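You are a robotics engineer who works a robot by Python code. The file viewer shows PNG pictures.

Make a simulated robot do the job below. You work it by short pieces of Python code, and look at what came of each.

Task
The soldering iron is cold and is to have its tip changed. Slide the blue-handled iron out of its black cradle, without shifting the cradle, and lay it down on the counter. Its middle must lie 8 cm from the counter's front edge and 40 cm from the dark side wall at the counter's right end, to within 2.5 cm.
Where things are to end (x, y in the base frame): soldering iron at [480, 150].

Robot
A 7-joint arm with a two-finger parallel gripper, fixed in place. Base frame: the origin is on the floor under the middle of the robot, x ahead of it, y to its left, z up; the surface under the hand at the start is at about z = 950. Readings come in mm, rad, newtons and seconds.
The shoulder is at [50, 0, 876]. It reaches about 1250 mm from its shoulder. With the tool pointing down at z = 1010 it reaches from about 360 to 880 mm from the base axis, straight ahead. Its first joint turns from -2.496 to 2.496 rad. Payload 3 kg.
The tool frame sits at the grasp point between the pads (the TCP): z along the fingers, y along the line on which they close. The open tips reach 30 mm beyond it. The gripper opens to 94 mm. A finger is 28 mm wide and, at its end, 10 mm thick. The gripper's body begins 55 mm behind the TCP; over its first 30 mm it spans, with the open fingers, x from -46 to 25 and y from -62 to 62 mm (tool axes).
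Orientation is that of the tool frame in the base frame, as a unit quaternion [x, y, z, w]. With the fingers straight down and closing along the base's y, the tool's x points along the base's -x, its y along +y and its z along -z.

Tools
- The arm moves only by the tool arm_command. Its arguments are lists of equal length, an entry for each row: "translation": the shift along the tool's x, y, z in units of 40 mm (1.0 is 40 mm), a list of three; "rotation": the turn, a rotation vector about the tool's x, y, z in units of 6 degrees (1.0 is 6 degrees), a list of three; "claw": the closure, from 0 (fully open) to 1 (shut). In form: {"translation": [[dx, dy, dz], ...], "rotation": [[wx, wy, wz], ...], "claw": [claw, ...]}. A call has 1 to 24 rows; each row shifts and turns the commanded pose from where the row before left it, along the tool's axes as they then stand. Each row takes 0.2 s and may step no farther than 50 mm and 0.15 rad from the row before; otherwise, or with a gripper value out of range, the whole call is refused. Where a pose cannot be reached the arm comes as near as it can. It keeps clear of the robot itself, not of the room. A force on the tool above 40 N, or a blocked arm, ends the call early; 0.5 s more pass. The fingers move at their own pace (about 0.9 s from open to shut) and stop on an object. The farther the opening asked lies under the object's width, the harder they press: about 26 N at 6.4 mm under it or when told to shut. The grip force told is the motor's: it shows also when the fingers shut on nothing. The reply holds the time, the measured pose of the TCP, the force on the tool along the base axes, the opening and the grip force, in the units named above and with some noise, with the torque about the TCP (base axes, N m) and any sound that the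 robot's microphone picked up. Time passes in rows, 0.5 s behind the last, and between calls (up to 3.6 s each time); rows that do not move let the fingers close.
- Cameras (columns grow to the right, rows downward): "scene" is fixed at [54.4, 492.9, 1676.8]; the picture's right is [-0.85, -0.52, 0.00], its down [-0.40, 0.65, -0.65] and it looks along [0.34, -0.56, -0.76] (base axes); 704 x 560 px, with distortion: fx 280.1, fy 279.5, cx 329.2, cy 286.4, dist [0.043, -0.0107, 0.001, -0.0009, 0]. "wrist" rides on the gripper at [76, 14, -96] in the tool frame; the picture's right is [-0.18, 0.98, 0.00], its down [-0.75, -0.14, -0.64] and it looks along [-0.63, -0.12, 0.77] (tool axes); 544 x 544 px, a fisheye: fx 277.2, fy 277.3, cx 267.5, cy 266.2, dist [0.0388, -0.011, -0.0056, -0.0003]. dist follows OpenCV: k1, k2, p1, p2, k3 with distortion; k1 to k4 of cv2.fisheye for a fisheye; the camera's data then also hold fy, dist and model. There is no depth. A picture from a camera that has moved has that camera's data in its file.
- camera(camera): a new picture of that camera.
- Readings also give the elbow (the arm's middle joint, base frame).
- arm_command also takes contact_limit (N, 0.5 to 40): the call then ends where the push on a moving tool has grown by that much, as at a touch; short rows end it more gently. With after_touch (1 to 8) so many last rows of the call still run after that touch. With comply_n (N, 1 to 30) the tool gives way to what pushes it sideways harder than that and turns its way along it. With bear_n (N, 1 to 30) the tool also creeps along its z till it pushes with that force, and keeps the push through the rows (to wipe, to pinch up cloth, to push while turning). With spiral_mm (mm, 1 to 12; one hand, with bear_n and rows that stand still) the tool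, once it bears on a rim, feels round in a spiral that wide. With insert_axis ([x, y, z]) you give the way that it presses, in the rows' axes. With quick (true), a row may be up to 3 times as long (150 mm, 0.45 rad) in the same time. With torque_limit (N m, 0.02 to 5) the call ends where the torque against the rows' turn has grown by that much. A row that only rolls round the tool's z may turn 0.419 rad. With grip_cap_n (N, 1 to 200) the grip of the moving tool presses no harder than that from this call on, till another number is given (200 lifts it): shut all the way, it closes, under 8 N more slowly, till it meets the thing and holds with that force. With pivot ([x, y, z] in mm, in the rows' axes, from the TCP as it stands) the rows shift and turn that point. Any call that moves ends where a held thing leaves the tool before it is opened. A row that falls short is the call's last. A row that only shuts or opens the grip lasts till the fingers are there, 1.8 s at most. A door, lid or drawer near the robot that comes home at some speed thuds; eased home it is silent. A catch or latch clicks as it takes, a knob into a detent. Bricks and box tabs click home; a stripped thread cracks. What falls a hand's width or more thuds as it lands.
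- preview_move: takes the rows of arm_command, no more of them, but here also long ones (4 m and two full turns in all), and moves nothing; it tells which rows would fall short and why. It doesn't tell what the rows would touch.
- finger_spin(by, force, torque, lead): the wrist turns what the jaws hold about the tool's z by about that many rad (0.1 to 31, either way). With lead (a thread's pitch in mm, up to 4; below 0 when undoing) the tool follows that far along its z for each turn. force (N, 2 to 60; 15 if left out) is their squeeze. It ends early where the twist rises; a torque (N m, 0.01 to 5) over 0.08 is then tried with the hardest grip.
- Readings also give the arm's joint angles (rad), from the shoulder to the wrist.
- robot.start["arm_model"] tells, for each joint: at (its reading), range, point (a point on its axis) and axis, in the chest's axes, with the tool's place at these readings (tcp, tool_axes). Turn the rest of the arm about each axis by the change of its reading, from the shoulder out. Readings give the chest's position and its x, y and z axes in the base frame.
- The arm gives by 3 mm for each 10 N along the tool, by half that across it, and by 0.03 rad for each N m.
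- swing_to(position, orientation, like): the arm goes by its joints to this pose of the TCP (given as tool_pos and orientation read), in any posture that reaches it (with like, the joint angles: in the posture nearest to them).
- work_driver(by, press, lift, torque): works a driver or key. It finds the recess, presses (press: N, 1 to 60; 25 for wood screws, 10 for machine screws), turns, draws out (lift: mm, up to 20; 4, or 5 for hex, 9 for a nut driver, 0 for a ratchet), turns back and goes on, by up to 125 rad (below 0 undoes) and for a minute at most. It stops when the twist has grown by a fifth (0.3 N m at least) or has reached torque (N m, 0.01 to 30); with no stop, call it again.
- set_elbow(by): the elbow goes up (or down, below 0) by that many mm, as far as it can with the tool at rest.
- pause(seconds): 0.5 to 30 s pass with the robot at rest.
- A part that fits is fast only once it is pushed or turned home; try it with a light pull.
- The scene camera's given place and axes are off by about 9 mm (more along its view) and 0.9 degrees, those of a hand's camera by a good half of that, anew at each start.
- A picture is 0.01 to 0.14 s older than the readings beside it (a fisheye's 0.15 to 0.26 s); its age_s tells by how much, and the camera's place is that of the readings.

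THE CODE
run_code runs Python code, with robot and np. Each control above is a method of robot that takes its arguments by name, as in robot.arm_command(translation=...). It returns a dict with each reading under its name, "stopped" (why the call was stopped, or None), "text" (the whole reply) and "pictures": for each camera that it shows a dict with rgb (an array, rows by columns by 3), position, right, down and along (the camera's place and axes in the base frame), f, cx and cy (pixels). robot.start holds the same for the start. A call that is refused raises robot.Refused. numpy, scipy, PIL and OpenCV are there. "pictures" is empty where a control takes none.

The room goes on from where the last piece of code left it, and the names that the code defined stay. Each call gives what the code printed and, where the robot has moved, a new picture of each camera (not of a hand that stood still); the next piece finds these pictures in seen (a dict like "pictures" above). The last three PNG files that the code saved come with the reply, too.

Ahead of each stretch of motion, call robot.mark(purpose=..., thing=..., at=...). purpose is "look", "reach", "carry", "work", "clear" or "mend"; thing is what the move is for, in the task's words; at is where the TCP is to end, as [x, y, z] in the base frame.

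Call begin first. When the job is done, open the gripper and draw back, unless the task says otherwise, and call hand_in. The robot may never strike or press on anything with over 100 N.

Request:
begin()

```text
The code runs in /workdir/runs/start0.
t: 0.0
tool_pos: [408.9, 367.4, 1273.7]
orientation: [-0.001, 1.0, 0.0, -0.001]
force: [0.5, -0.5, -0.2]
ft_torque: [0.0, 0.0, 0.02]
gripper_width: 93.9
gripper_force: 0.2
joint angles: [-0.796, 0.077, 0.0, 0.278, -0.002, 0.6, 0.796]
elbow: [220.9, 174.4, 1528.2]
chest position: [0.6, 1.1, 961.1]
chest axes: [[1.0, -0.0002, 0.0], [0.0002, 1.0, -0.0001], [0.0, 0.0001, 1.0]]
at 0 s; pictures: scene, wrist
```

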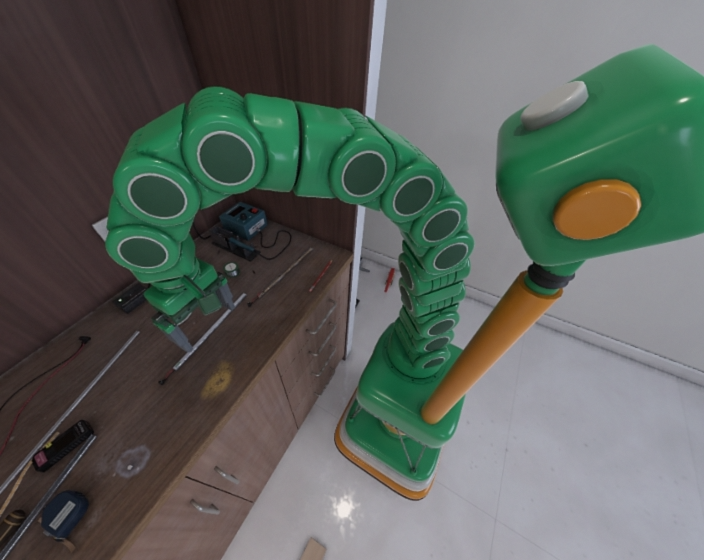

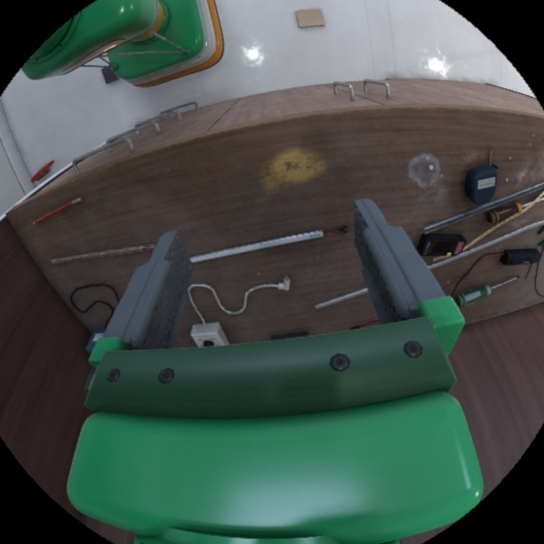

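```python
from PIL import Image
import cv2
print(robot.start.keys())
print(robot.start['arm_model'])
for k,v in robot.start['pictures'].items():
    print(k,{a:b for a,b in v.items() if a!='rgb'})
S=robot.start['pictures']['scene']
im=Image.fromarray(S['rgb']).crop((180,170,360,330)).resize((1260,1120),Image.BICUBIC); im.save('a.png')
W=robot.start['pictures']['wrist']
Image.fromarray(W['rgb']).resize((1088,1088),Image.BICUBIC).save('b.png')
```

```text
dict_keys(['stopped', 'text', 't', 'tool_pos', 'orientation', 'force', 'ft_torque', 'gripper_width', 'gripper_force', 'joint angles', 'elbow', 'chest position', 'chest axes', 'pictures', 'arm_model'])
{'at': [-0.79657, 0.07679, 0.00035, 0.27733, -0.00087, 0.60074, 0.79639], 'range': [[-2.46091, 2.46091], [-0.41888, 0.64577], [-0.62832, 0.62832], [-0.29671, 0.64577], [-2.86234, 2.86234], [-0.68068, 0.68068], [-3.00197, 3.00197]], 'point': [[50.0, -0.1, -84.8], [63.1, 13.4, 162.7], [89.2, 40.1, 322.0], [220.7, 174.1, 570.9], [276.4, 231.0, 589.7], [409.1, 366.7, 508.5], [409.1, 366.7, 448.5]], 'axis': [[0.0, 0.0001, -1.0], [-2.145, 2.0974, 0.0], [1.3613, 1.3922, -0.4566], [-2.8595, 2.797, 0.0033], [0.6808, 0.6957, 0.2294], [-2.1442, 2.0982, -0.0001], [0.0001, 0.0001, -1.0]], 'slides': [False, False, False, False, False, False, False], 'tcp': [409.1, 366.7, 313.5], 'tool_axes': [[-1.0, 0.0002, -0.0001], [0.0002, 1.0, 0.0001], [0.0001, 0.0001, -1.0]]}
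scene {'position': array([  54.4,  492.9, 1676.8]), 'right': array([-0.8542, -0.5199,  0.    ]), 'down': array([-0.3952,  0.6493, -0.6498]), 'along': array([ 0.3378, -0.5551, -0.7601]), 'f': 280.1, 'cx': 329.2, 'cy': 286.4, 'fy': 279.5, 'dist': array([ 0.043 , -0.0107,  0.001 , -0.0009,  0.    ]), 'model': 'radial', 'age_s': 0.082}
wrist {'position': array([ 332.5,  380.4, 1369.8]), 'right': array([1.845e-01, 9.828e-01, 4.000e-04]), 'down': array([ 0.7536, -0.1417,  0.6418]), 'along': array([ 0.6309, -0.1181, -0.7669]), 'f': 277.2, 'cx': 267.5, 'cy': 266.2, 'fy': 277.3, 'dist': array([ 0.0388, -0.011 , -0.0056, -0.0003]), 'model': 'fisheye', 'age_s': 0.158}
at 0 s; pictures: a.png, b.png
```

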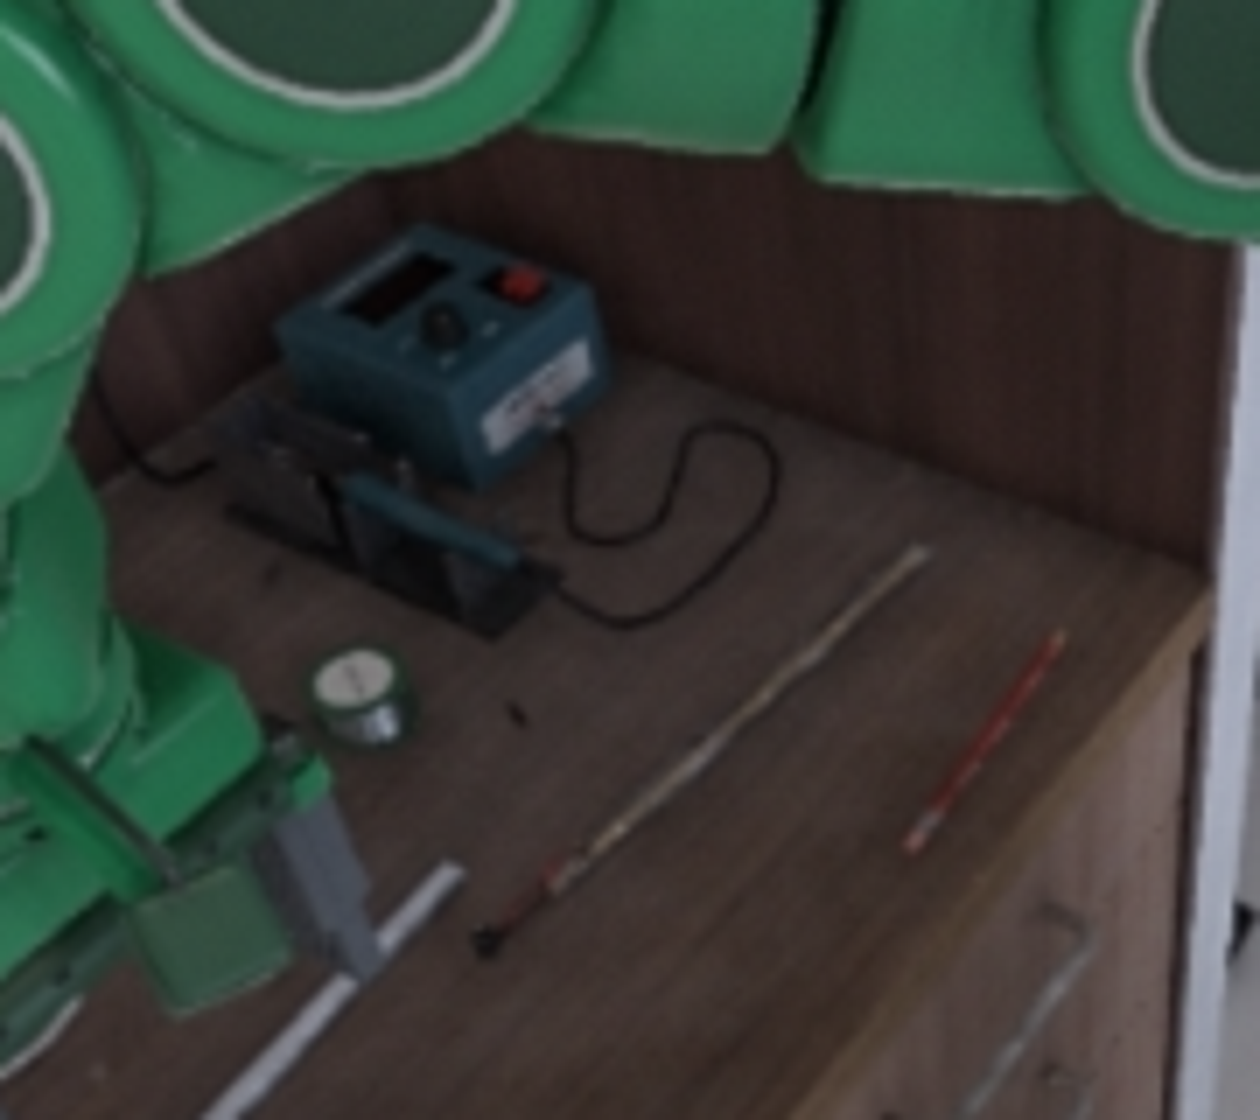

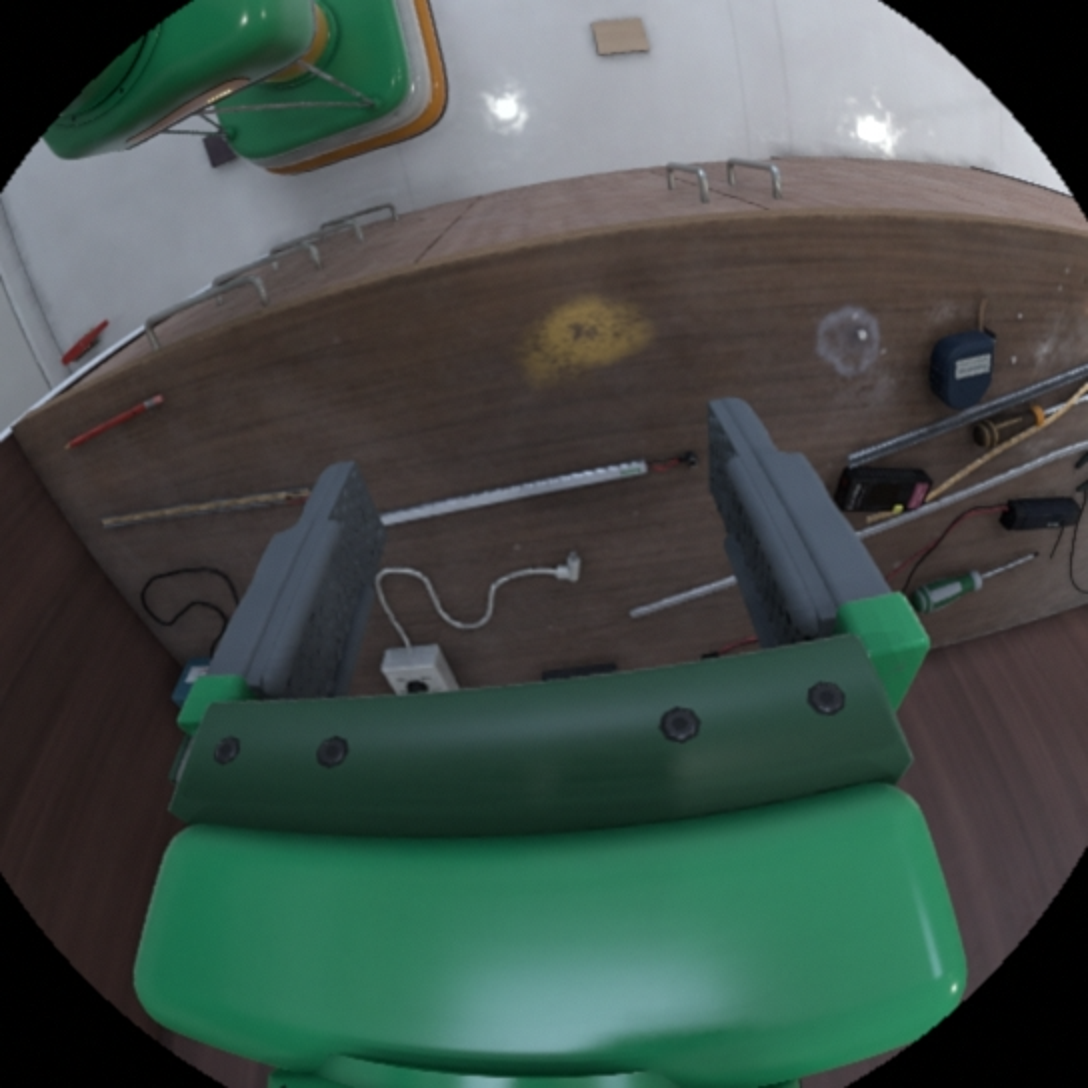

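```python
from scipy.spatial.transform import Rotation as Rot
def KK(c): return np.array([[c['f'],0,c['cx']],[0,c['fy'],c['cy']],[0,0,1.]])
def RR(c): return np.array([c['right'],c['down'],c['along']])
def ray(c,u,v):
    p=np.array([[[u,v]]],float)
    if c['model']=='fisheye':
        xd=(u-c['cx'])/c['f']; yd=(v-c['cy'])/c['fy']; td=np.hypot(xd,yd); k=c['dist']; t=td
        for i in range(30): t=td/(1+k[0]*t**2+k[1]*t**4+k[2]*t**6+k[3]*t**8)
        d=np.array([np.sin(t)*xd/td,np.sin(t)*yd/td,np.cos(t)])
    else:
        n=cv2.undistortPoints(p,KK(c),np.array(c['dist'],float))[0,0]; d=np.array([n[0],n[1],1.])
    d=RR(c).T@d; return d/np.linalg.norm(d)
def onz(c,u,v,z=950):
    d=ray(c,u,v); o=np.array(c['position']); return o+d*(z-o[2])/d[2]
def proj(c,P):
    P=np.atleast_2d(np.array(P,float)); X=(P-c['position'])@RR(c).T
    if c['model']=='fisheye':
        r=np.hypot(X[:,0],X[:,1])+1e-9; t=np.arctan2(r,X[:,2]); k=c['dist']
        td=t*(1+k[0]*t**2+k[1]*t**4+k[2]*t**6+k[3]*t**8)
        return np.c_[c['cx']+c['f']*td*X[:,0]/r,c['cy']+c['fy']*td*X[:,1]/r]
    return cv2.projectPoints(X,np.zeros(3),np.zeros(3),KK(c),np.array(c['dist'],float))[0][:,0]
def ortho(c,x0,x1,y0,y1,z=950,s=1.0,img=None,grid=100,gamma=0.7):
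    # up = +x, left = +y
    xs=np.arange(x1,x0,-1/s); ys=np.arange(y1,y0,-1/s)
    X,Y=np.meshgrid(xs,ys,indexing='ij')
    uv=proj(c,np.c_[X.ravel(),Y.ravel(),np.full(X.size,z)]).reshape(X.shape+(2,)).astype(np.float32)
    im=cv2.remap(c['rgb'] if img is None else img,uv[...,0],uv[...,1],cv2.INTER_CUBIC)
    im=(255*(np.clip(im,0,255)/255.)**gamma).astype(np.uint8).copy()
    if grid:
        for x in range(int(np.ceil(x0/grid)*grid),x1,grid):
            r=int((x1-x)*s); cv2.line(im,(0,r),(12,r),(255,255,0),1); cv2.putText(im,str(x),(14,r+4),0,0.4,(255,255,0),1)
            for y in range(int(np.ceil(y0/grid)*grid),y1,grid):
                q=int((y1-y)*s); cv2.drawMarker(im,(q,r),(255,255,0),0,7,1)
        for y in range(int(np.ceil(y0/grid)*grid),y1,grid):
            q=int((y1-y)*s); cv2.putText(im,str(y),(q-12,12),0,0.4,(255,255,0),1)
    return im
def tri(obs):
    A=np.zeros((3,3));b=np.zeros(3)
    for c,u,v in obs:
        d=ray(c,u,v);M=np.eye(3)-np.outer(d,d);A+=M;b+=M@c['position']
    P=np.linalg.solve(A,b)
    return P,[np.round(proj(c,P)[0]-[u,v],1) for c,u,v in obs]
def avg(cam,n=8):
    L=[robot.camera(camera=cam)['pictures'][cam] for i in range(n)]
    c=dict(L[-1]); c['rgb']=np.mean([l['rgb'].astype(np.float32) for l in L],0).astype(np.float32); return c
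def crop(c,box,s,name,gamma=0.65):
    im=np.clip(c['rgb'],0,255).astype(np.float32)[box[1]:box[3],box[0]:box[2]]
    im=cv2.resize(im,None,fx=s,fy=s,interpolation=cv2.INTER_CUBIC)
    im=(255*(np.clip(im,0,255)/255)**gamma).astype(np.uint8)
    if name: Image.fromarray(im).save(name)
    return im
S0=avg('scene'); W0=avg('wrist')
Image.fromarray(ortho(S0,300,1100,-400,800,s=1)).save('a.png')
Image.fromarray(ortho(W0,300,1100,-400,800,s=1)).save('b.png')
crop(S0,(200,195,290,275),12,'c.png')
```

```text
at 0 s; pictures: a.png, b.png, c.png
```

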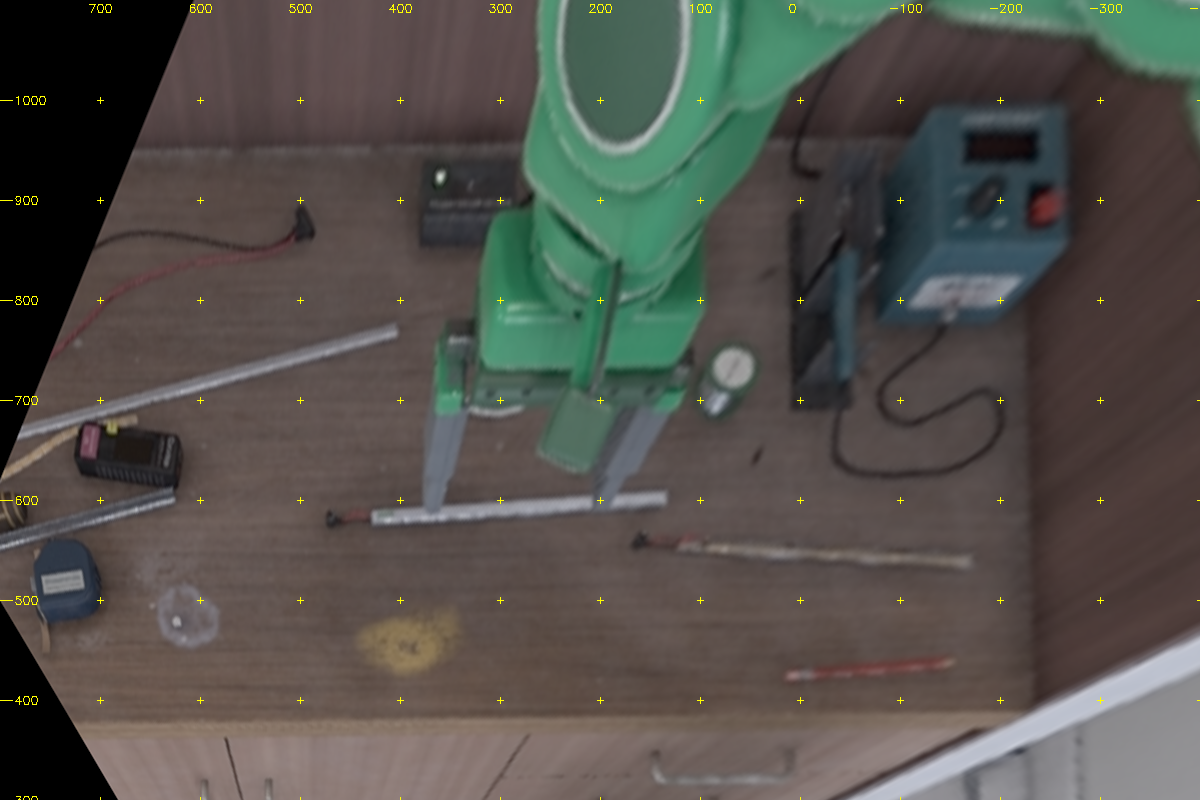

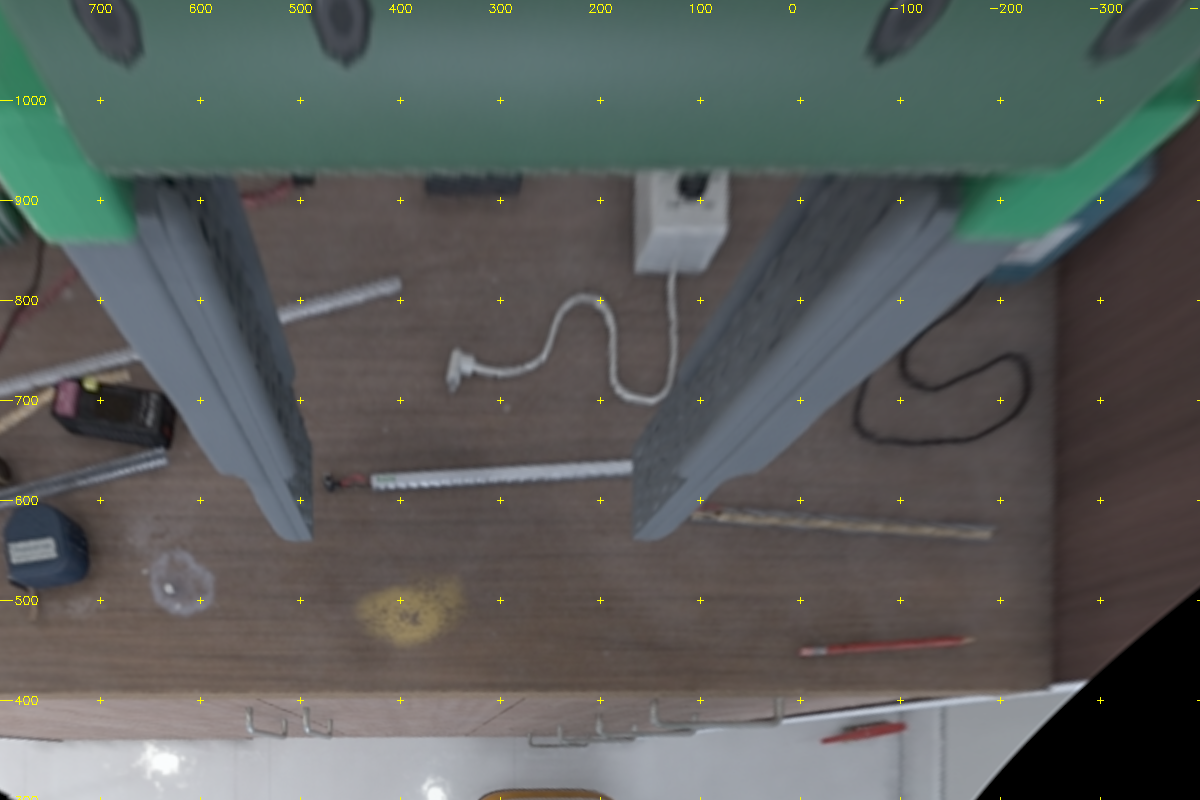

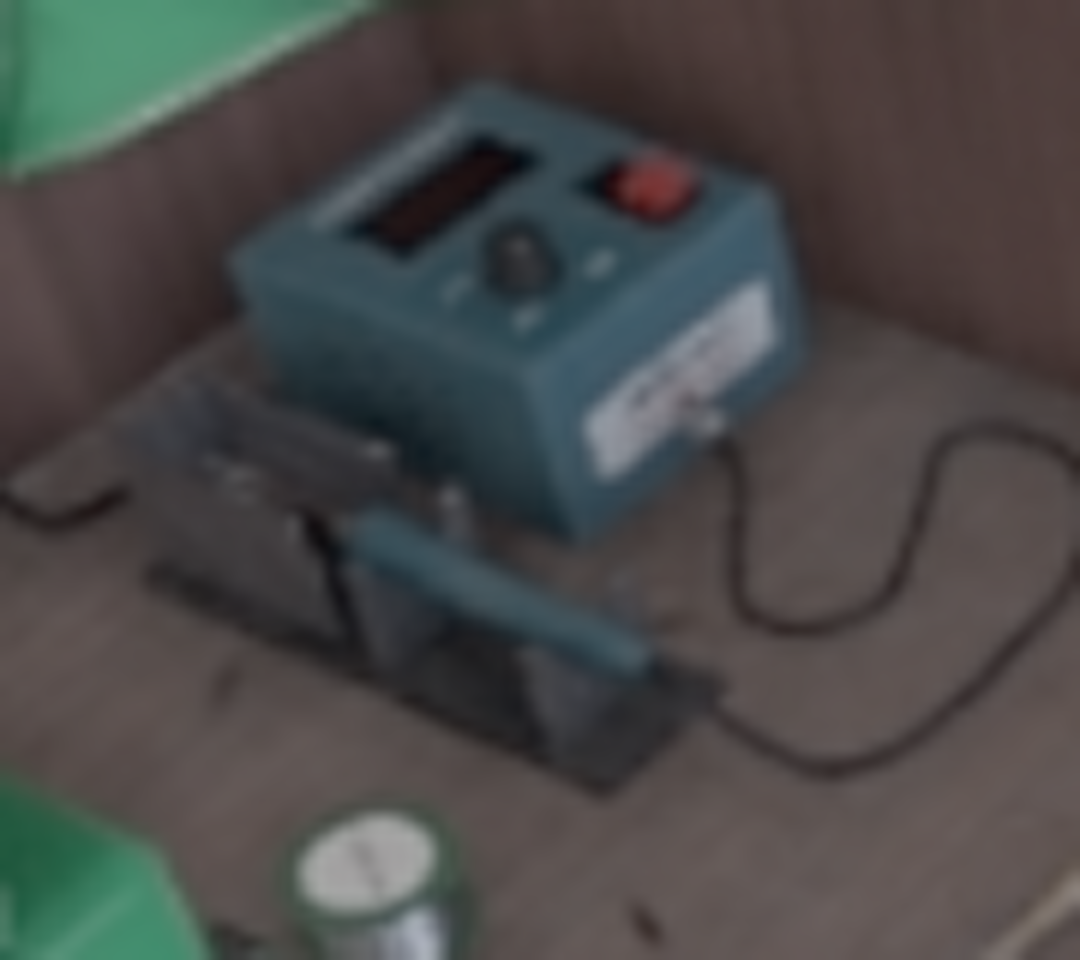

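```python
state={'r':robot.start}
def pose(r=None):
    r=r or state['r']; return np.array(r['tool_pos'],float),Rot.from_quat(r['orientation'])
def Rtool(yaw=0,pitch=0):
    # yaw about base z; pitch>0: fingers lean toward +x (away from robot)
    return Rot.from_euler('z',yaw,degrees=True)*Rot.from_euler('y',-pitch,degrees=True)*Rot.from_quat([0,1,0,0])
def rows_from(poses,p0,R0):
    T=[];Wr=[];p,R=p0,R0
    for q,Q in poses:
        T.append((R.inv().apply(q-p)/40).tolist()); Wr.append((np.degrees((R.inv()*Q).as_rotvec())/6).tolist()); p,R=q,Q
    return T,Wr
def ease(n,a=0.3):
    t=(np.arange(n*20)+.5)/(n*20); v=np.minimum(1,np.minimum(t/a,(1-t)/a)); v=np.sin(v*np.pi/2)
    s=np.cumsum(v); return (s/s[-1])[19::20]
def line(p0,R0,p1,R1,n,a=0.3):
    rv=(R0.inv()*R1).as_rotvec(); p1=np.array(p1,float)
    return [(p0+(p1-p0)*s,R0*Rot.from_rotvec(rv*s)) for s in ease(n,a)]
def show(r):
    print({k:r.get(k) for k in ['stopped','t','tool_pos','orientation','force','ft_torque','gripper_width','gripper_force','joint angles','elbow']})
def run(poses,claw,start=None,preview=False,**kw):
    p0,R0=start or pose()
    T,Wr=rows_from(poses,p0,R0)
    cl=list(claw) if hasattr(claw,'__len__') else [claw]*len(T)
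    print('rows',len(T),'max step',round(max(np.linalg.norm(t) for t in T)*40,1),'max turn',round(np.radians(max(np.linalg.norm(t) for t in Wr)*6),3))
    if preview:
        r=robot.preview_move(translation=T,rotation=Wr,claw=cl); print(r['text']); return r
    r=robot.arm_command(translation=T,rotation=Wr,claw=cl,**kw); state['r']=r; print(r['text']); return r
p0,R0=pose()
P=line(p0,R0,[700,-40,1130],Rtool(),15)
run(P,0,preview=True)
run(P+line(P[-1][0],P[-1][1],[780,-45,1000],Rtool(),6),0,preview=True)
for nm,(a,b) in {'eraser':((310,291),(81,199.5)),'pencil tip':((331.5,260),(33.5,223.5)),'stick end':((312,248.5),(51.5,261.5)),'plug':((161.5,382),(345,229.5))}.items():
    print(nm,tri([(S0,*a),(W0,*b)]))
```

```text
rows 15 max step 44.4 max turn 0.0
every row is in reach
rows 21 max step 44.4 max turn 0.0
every row is in reach
eraser (array([454.03837161, -25.95388035, 907.66776339]), [array([-0.7, -3.2]), array([ 2.5, -5.3])])
pencil tip (array([ 458.39113311, -179.80946784,  931.02022065]), [array([-1.1, -2.6]), array([ 1.2, -4.7])])
stick end (array([ 557.35661282, -187.48985544,  940.51670528]), [array([-2. , -3.1]), array([ 0.2, -6. ])])
plug (array([610.48391326, 470.22949549, 933.85107203]), [array([-5.3, -3. ]), array([-2.4, -8.1])])
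at 0 s; pictures: scene, wrist
```

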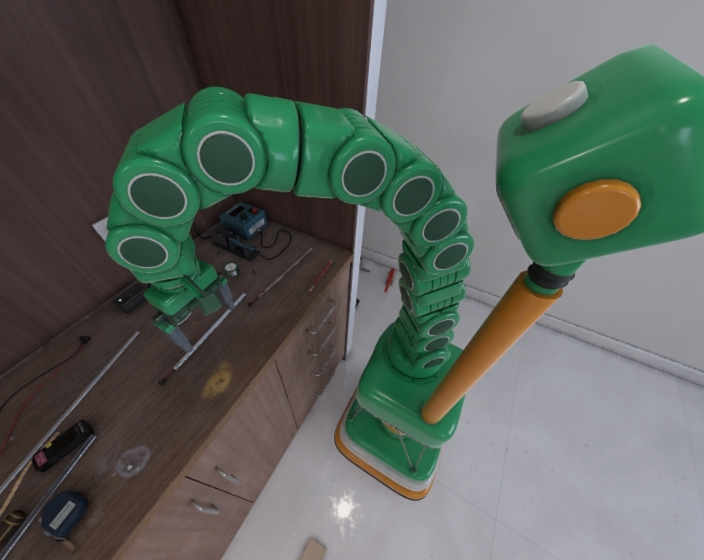

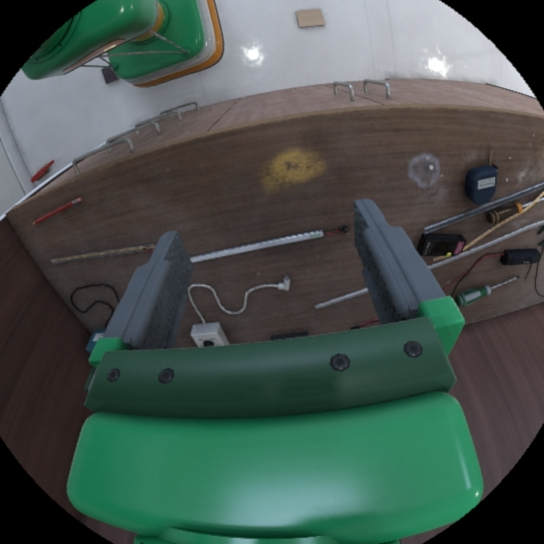

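```python
robot.mark(purpose="reach",thing="soldering iron",at=[700,-40,1130])
r=run(P,0)
W1=avg('wrist'); S1=avg('scene')
crop(W1,(120,120,420,380),4,'a.png')
Image.fromarray(ortho(W1,500,1100,-350,250,s=2)).save('b.png')
```

```text
rows 15 max step 44.4 max turn 0.0
t: 3.5
tool_pos: [698.2, -40.5, 1131.5]
orientation: [-0.001, 1.0, 0.001, -0.001]
force: [0.1, -0.3, -0.4]
ft_torque: [0.01, -0.02, 0.01]
gripper_width: 93.9
gripper_force: 0.1
joint angles: [-0.349, 0.176, 0.271, 0.227, -0.461, 0.545, 0.024]
elbow: [433.0, -48.4, 1427.1]
joints allow a turn about the tool's z of: [2.967, -2.967]
chest position: [0.7, 1.0, 961.1]
chest axes: [[1.0, -0.0002, -0.0001], [0.0002, 1.0, 0.0], [0.0001, 0.0, 1.0]]
at 4 s; pictures: scene, wrist, a.png, b.png
```

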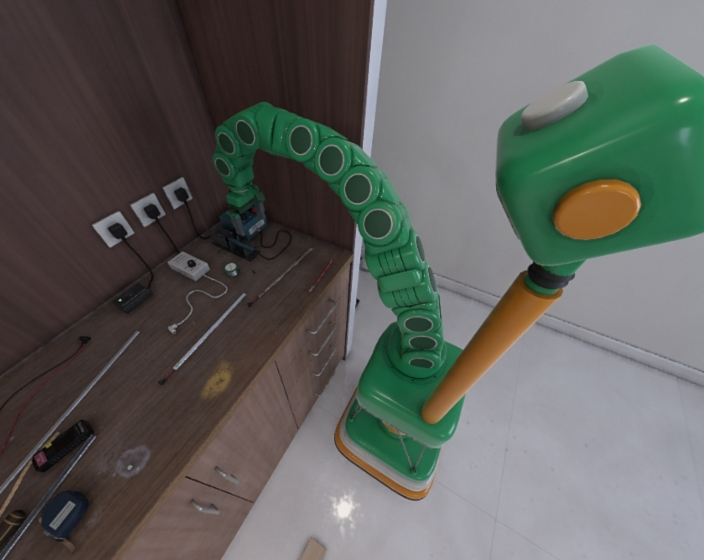

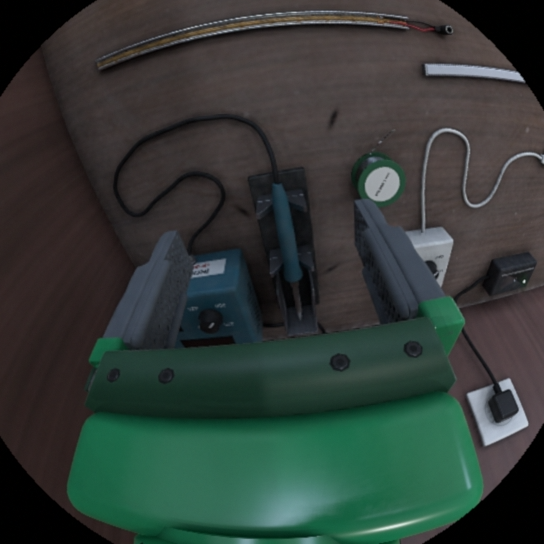

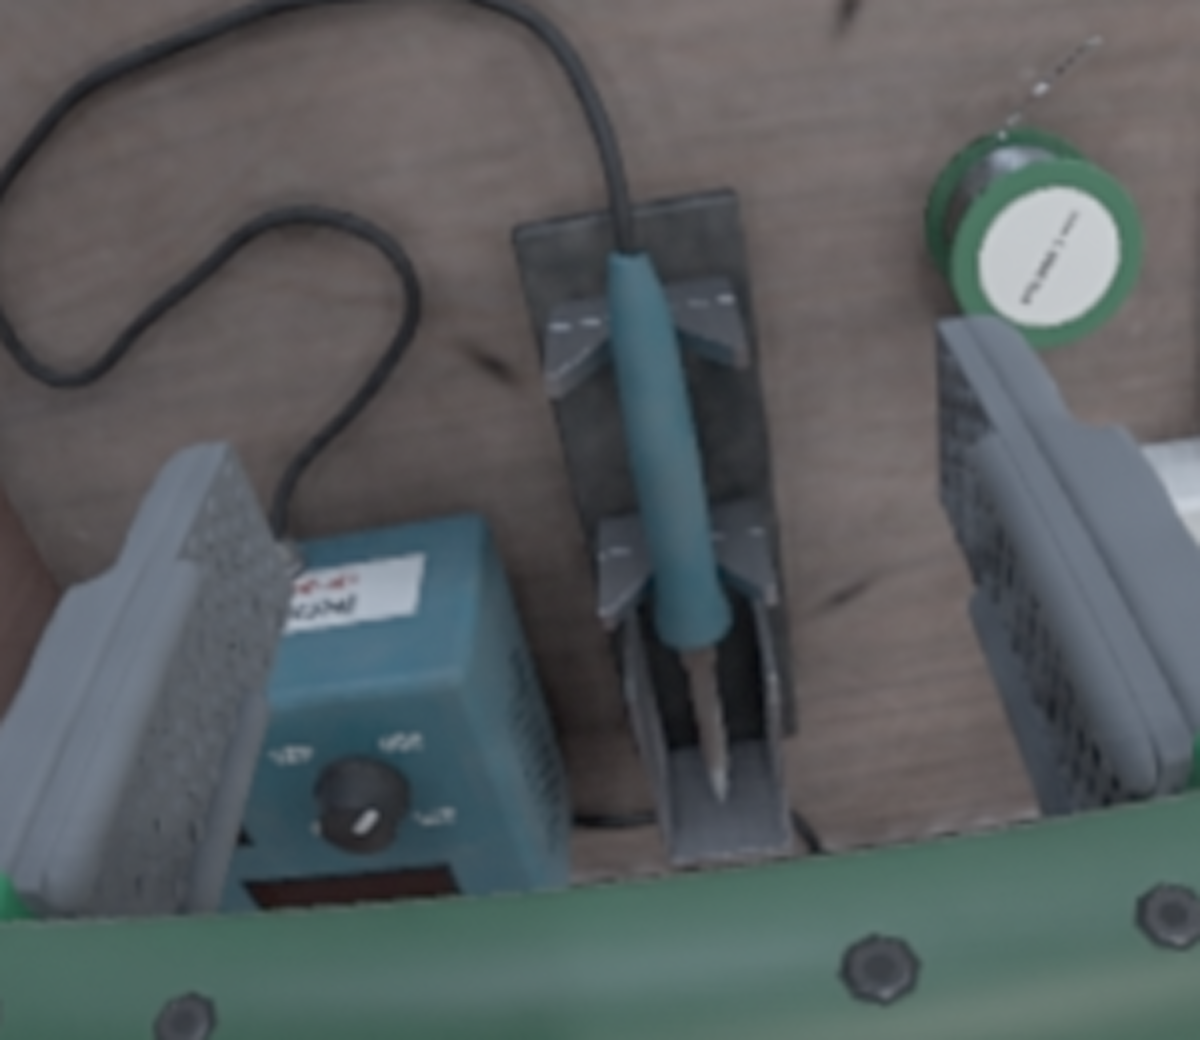

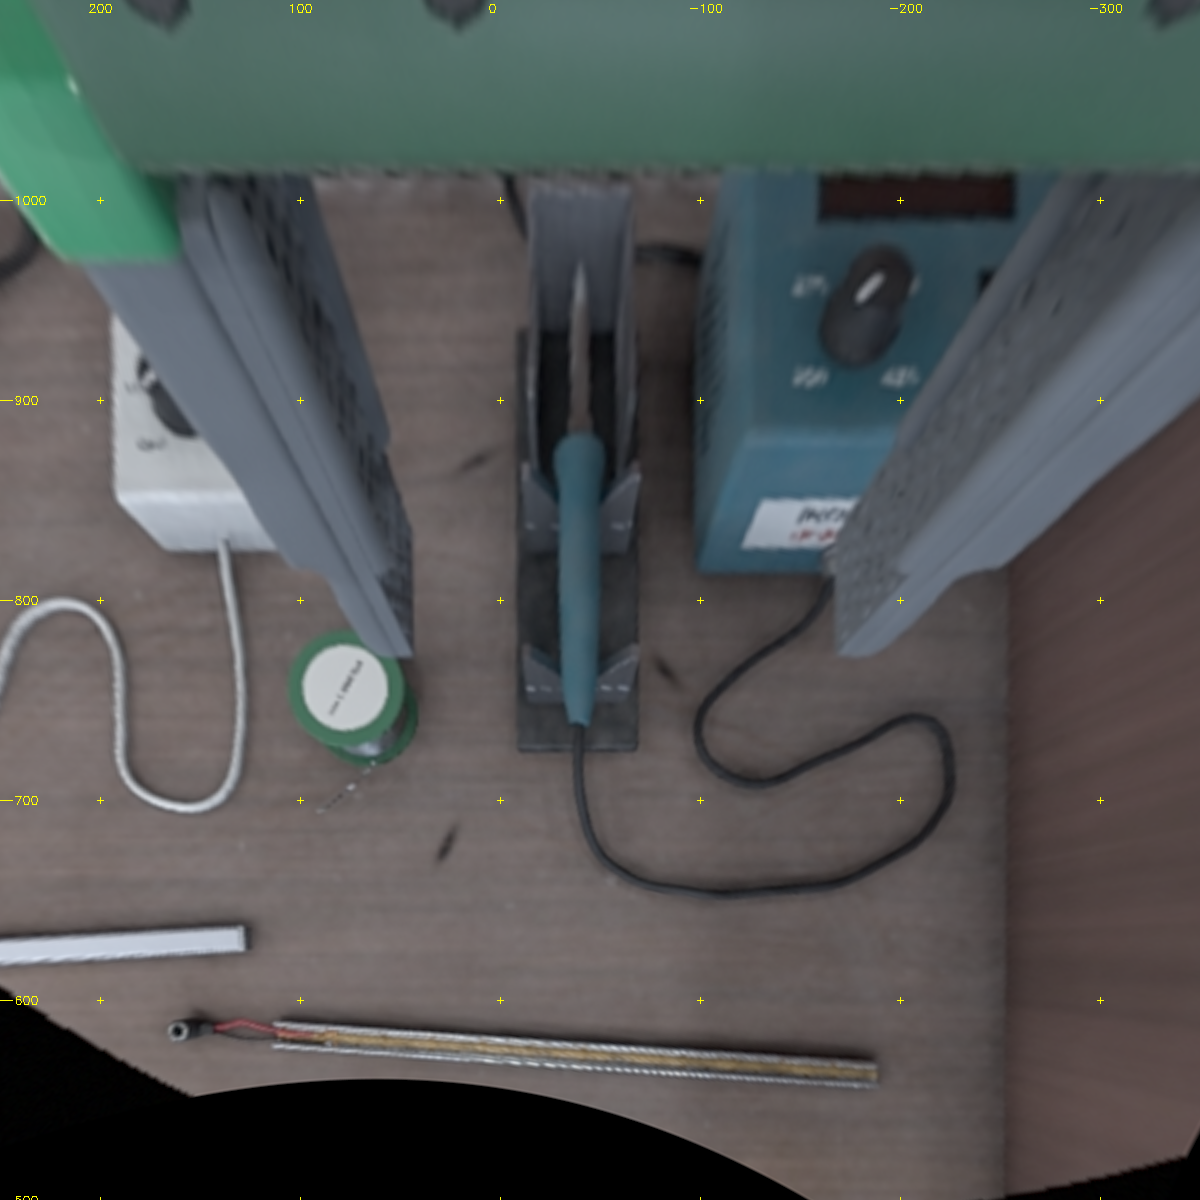

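```python
def gcrop(c,box,s,name,step=10,gamma=0.6):
    im=crop(c,box,s,None,gamma).copy()
    for u in range((box[0]//step+1)*step,box[2],step):
        x=int((u-box[0]+.5)*s); cv2.line(im,(x,0),(x,8),(255,255,0),1); cv2.putText(im,str(u),(x-12,20),0,0.4,(255,255,0),1)
        for v in range((box[1]//step+1)*step,box[3],step):
            y=int((v-box[1]+.5)*s); cv2.circle(im,(x,y),1,(255,255,0),-1)
    for v in range((box[1]//step+1)*step,box[3],step):
        y=int((v-box[1]+.5)*s); cv2.line(im,(0,y),(8,y),(255,255,0),1); cv2.putText(im,str(v),(10,y+4),0,0.4,(255,255,0),1)
    Image.fromarray(im).save(name)
gcrop(W1,(235,155,335,345),7,'a.png')
gcrop(S1,(195,200,285,285),12,'b.png')
gcrop(S1,(150,230,350,400),6,'c.png')
```

```text
at 4 s; pictures: a.png, b.png, c.png
```

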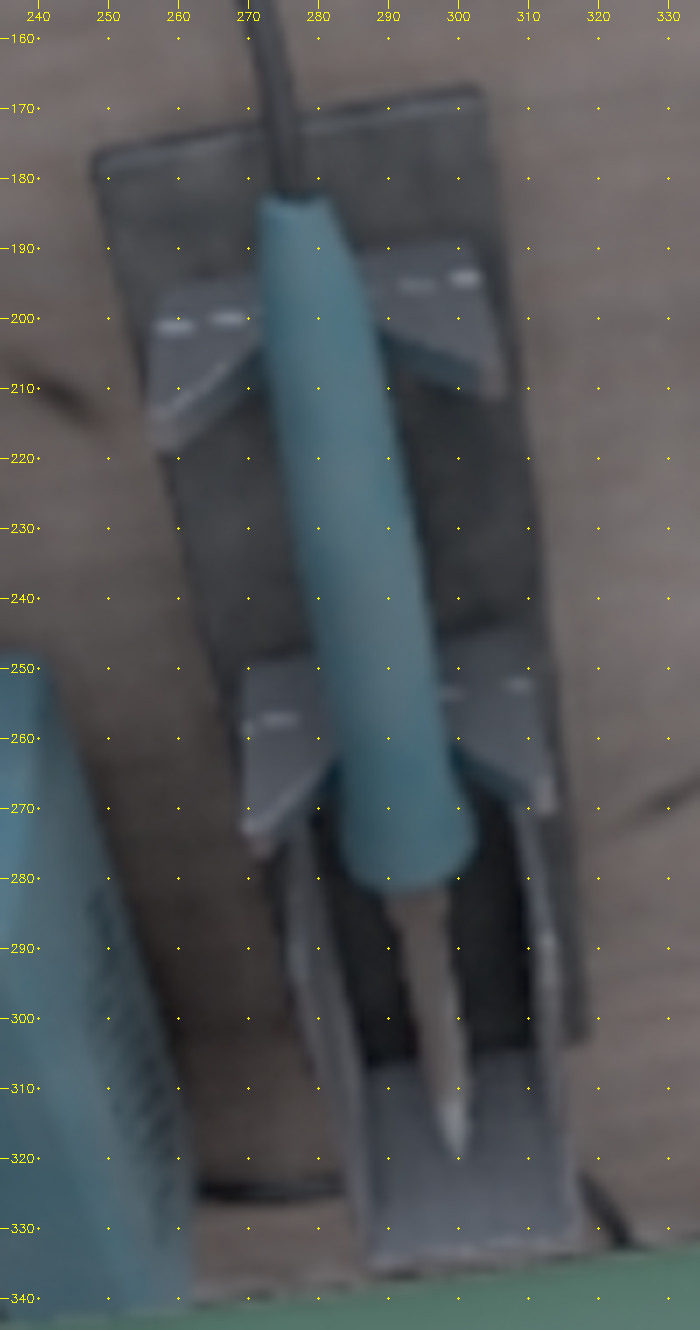

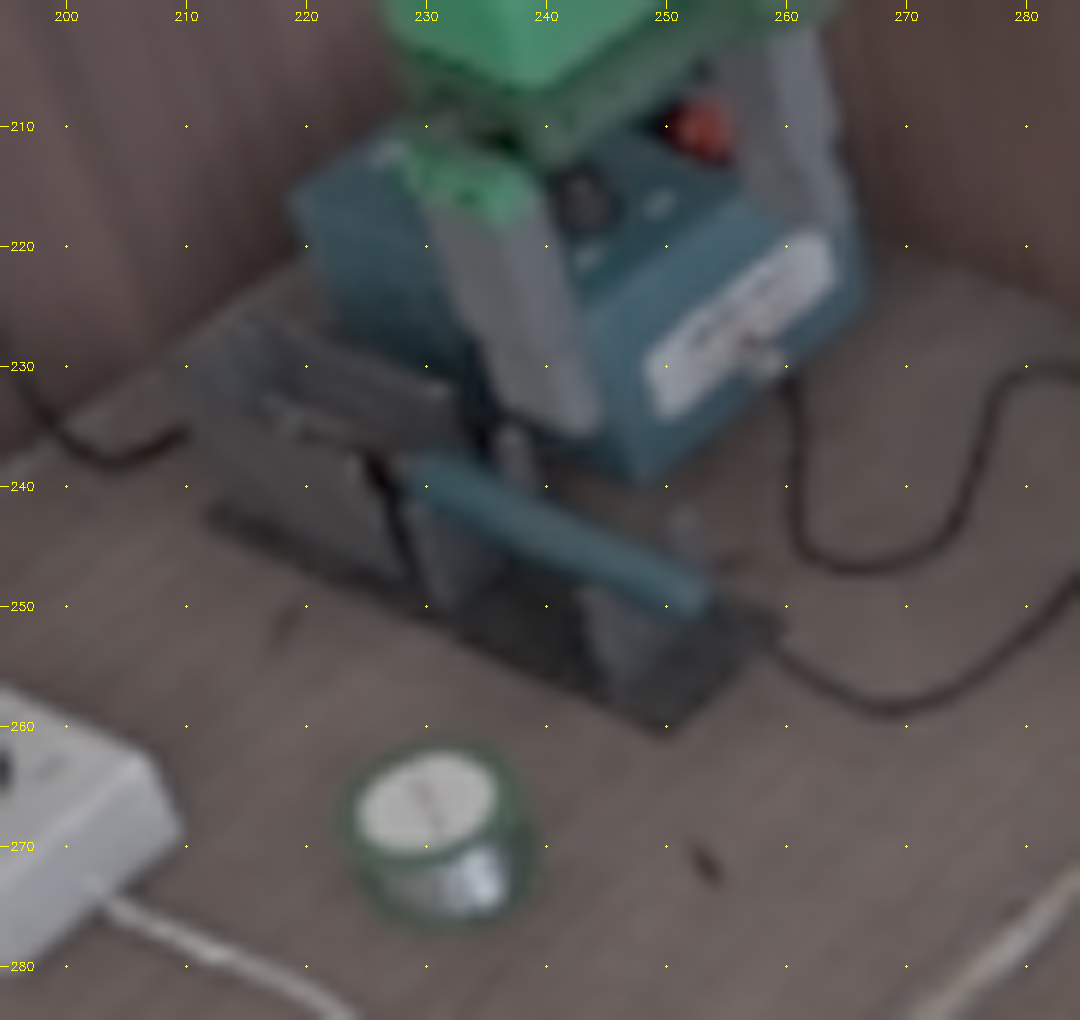

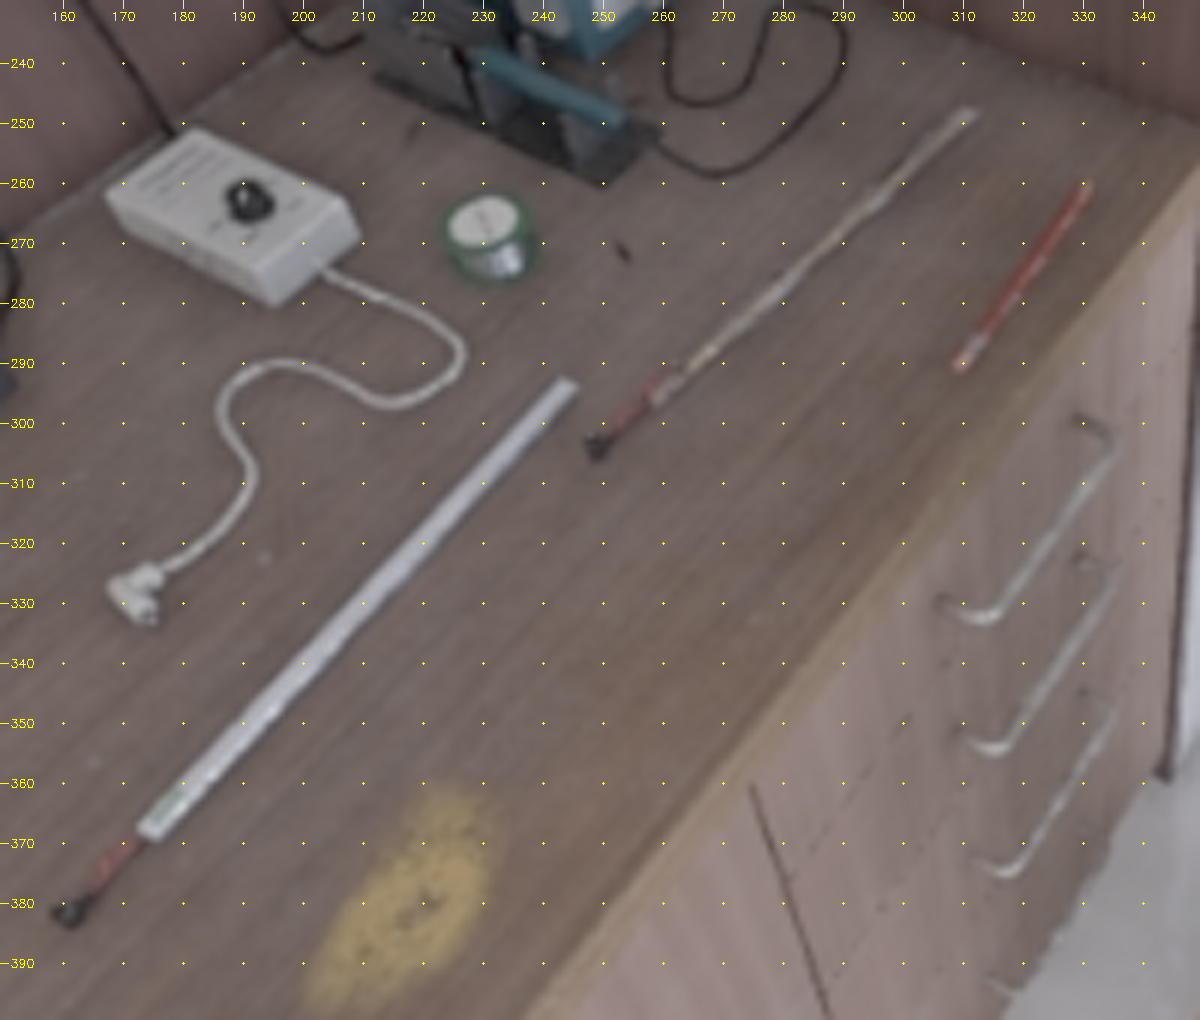

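```python
gcrop(W1,(310,10,544,270),5,'a.png',step=20)
gcrop(W0,(0,150,360,350),4,'b.png',step=20)
gcrop(W1,(60,30,300,290),5,'c.png',step=20)
```

```text
at 4 s; pictures: a.png, b.png, c.png
```

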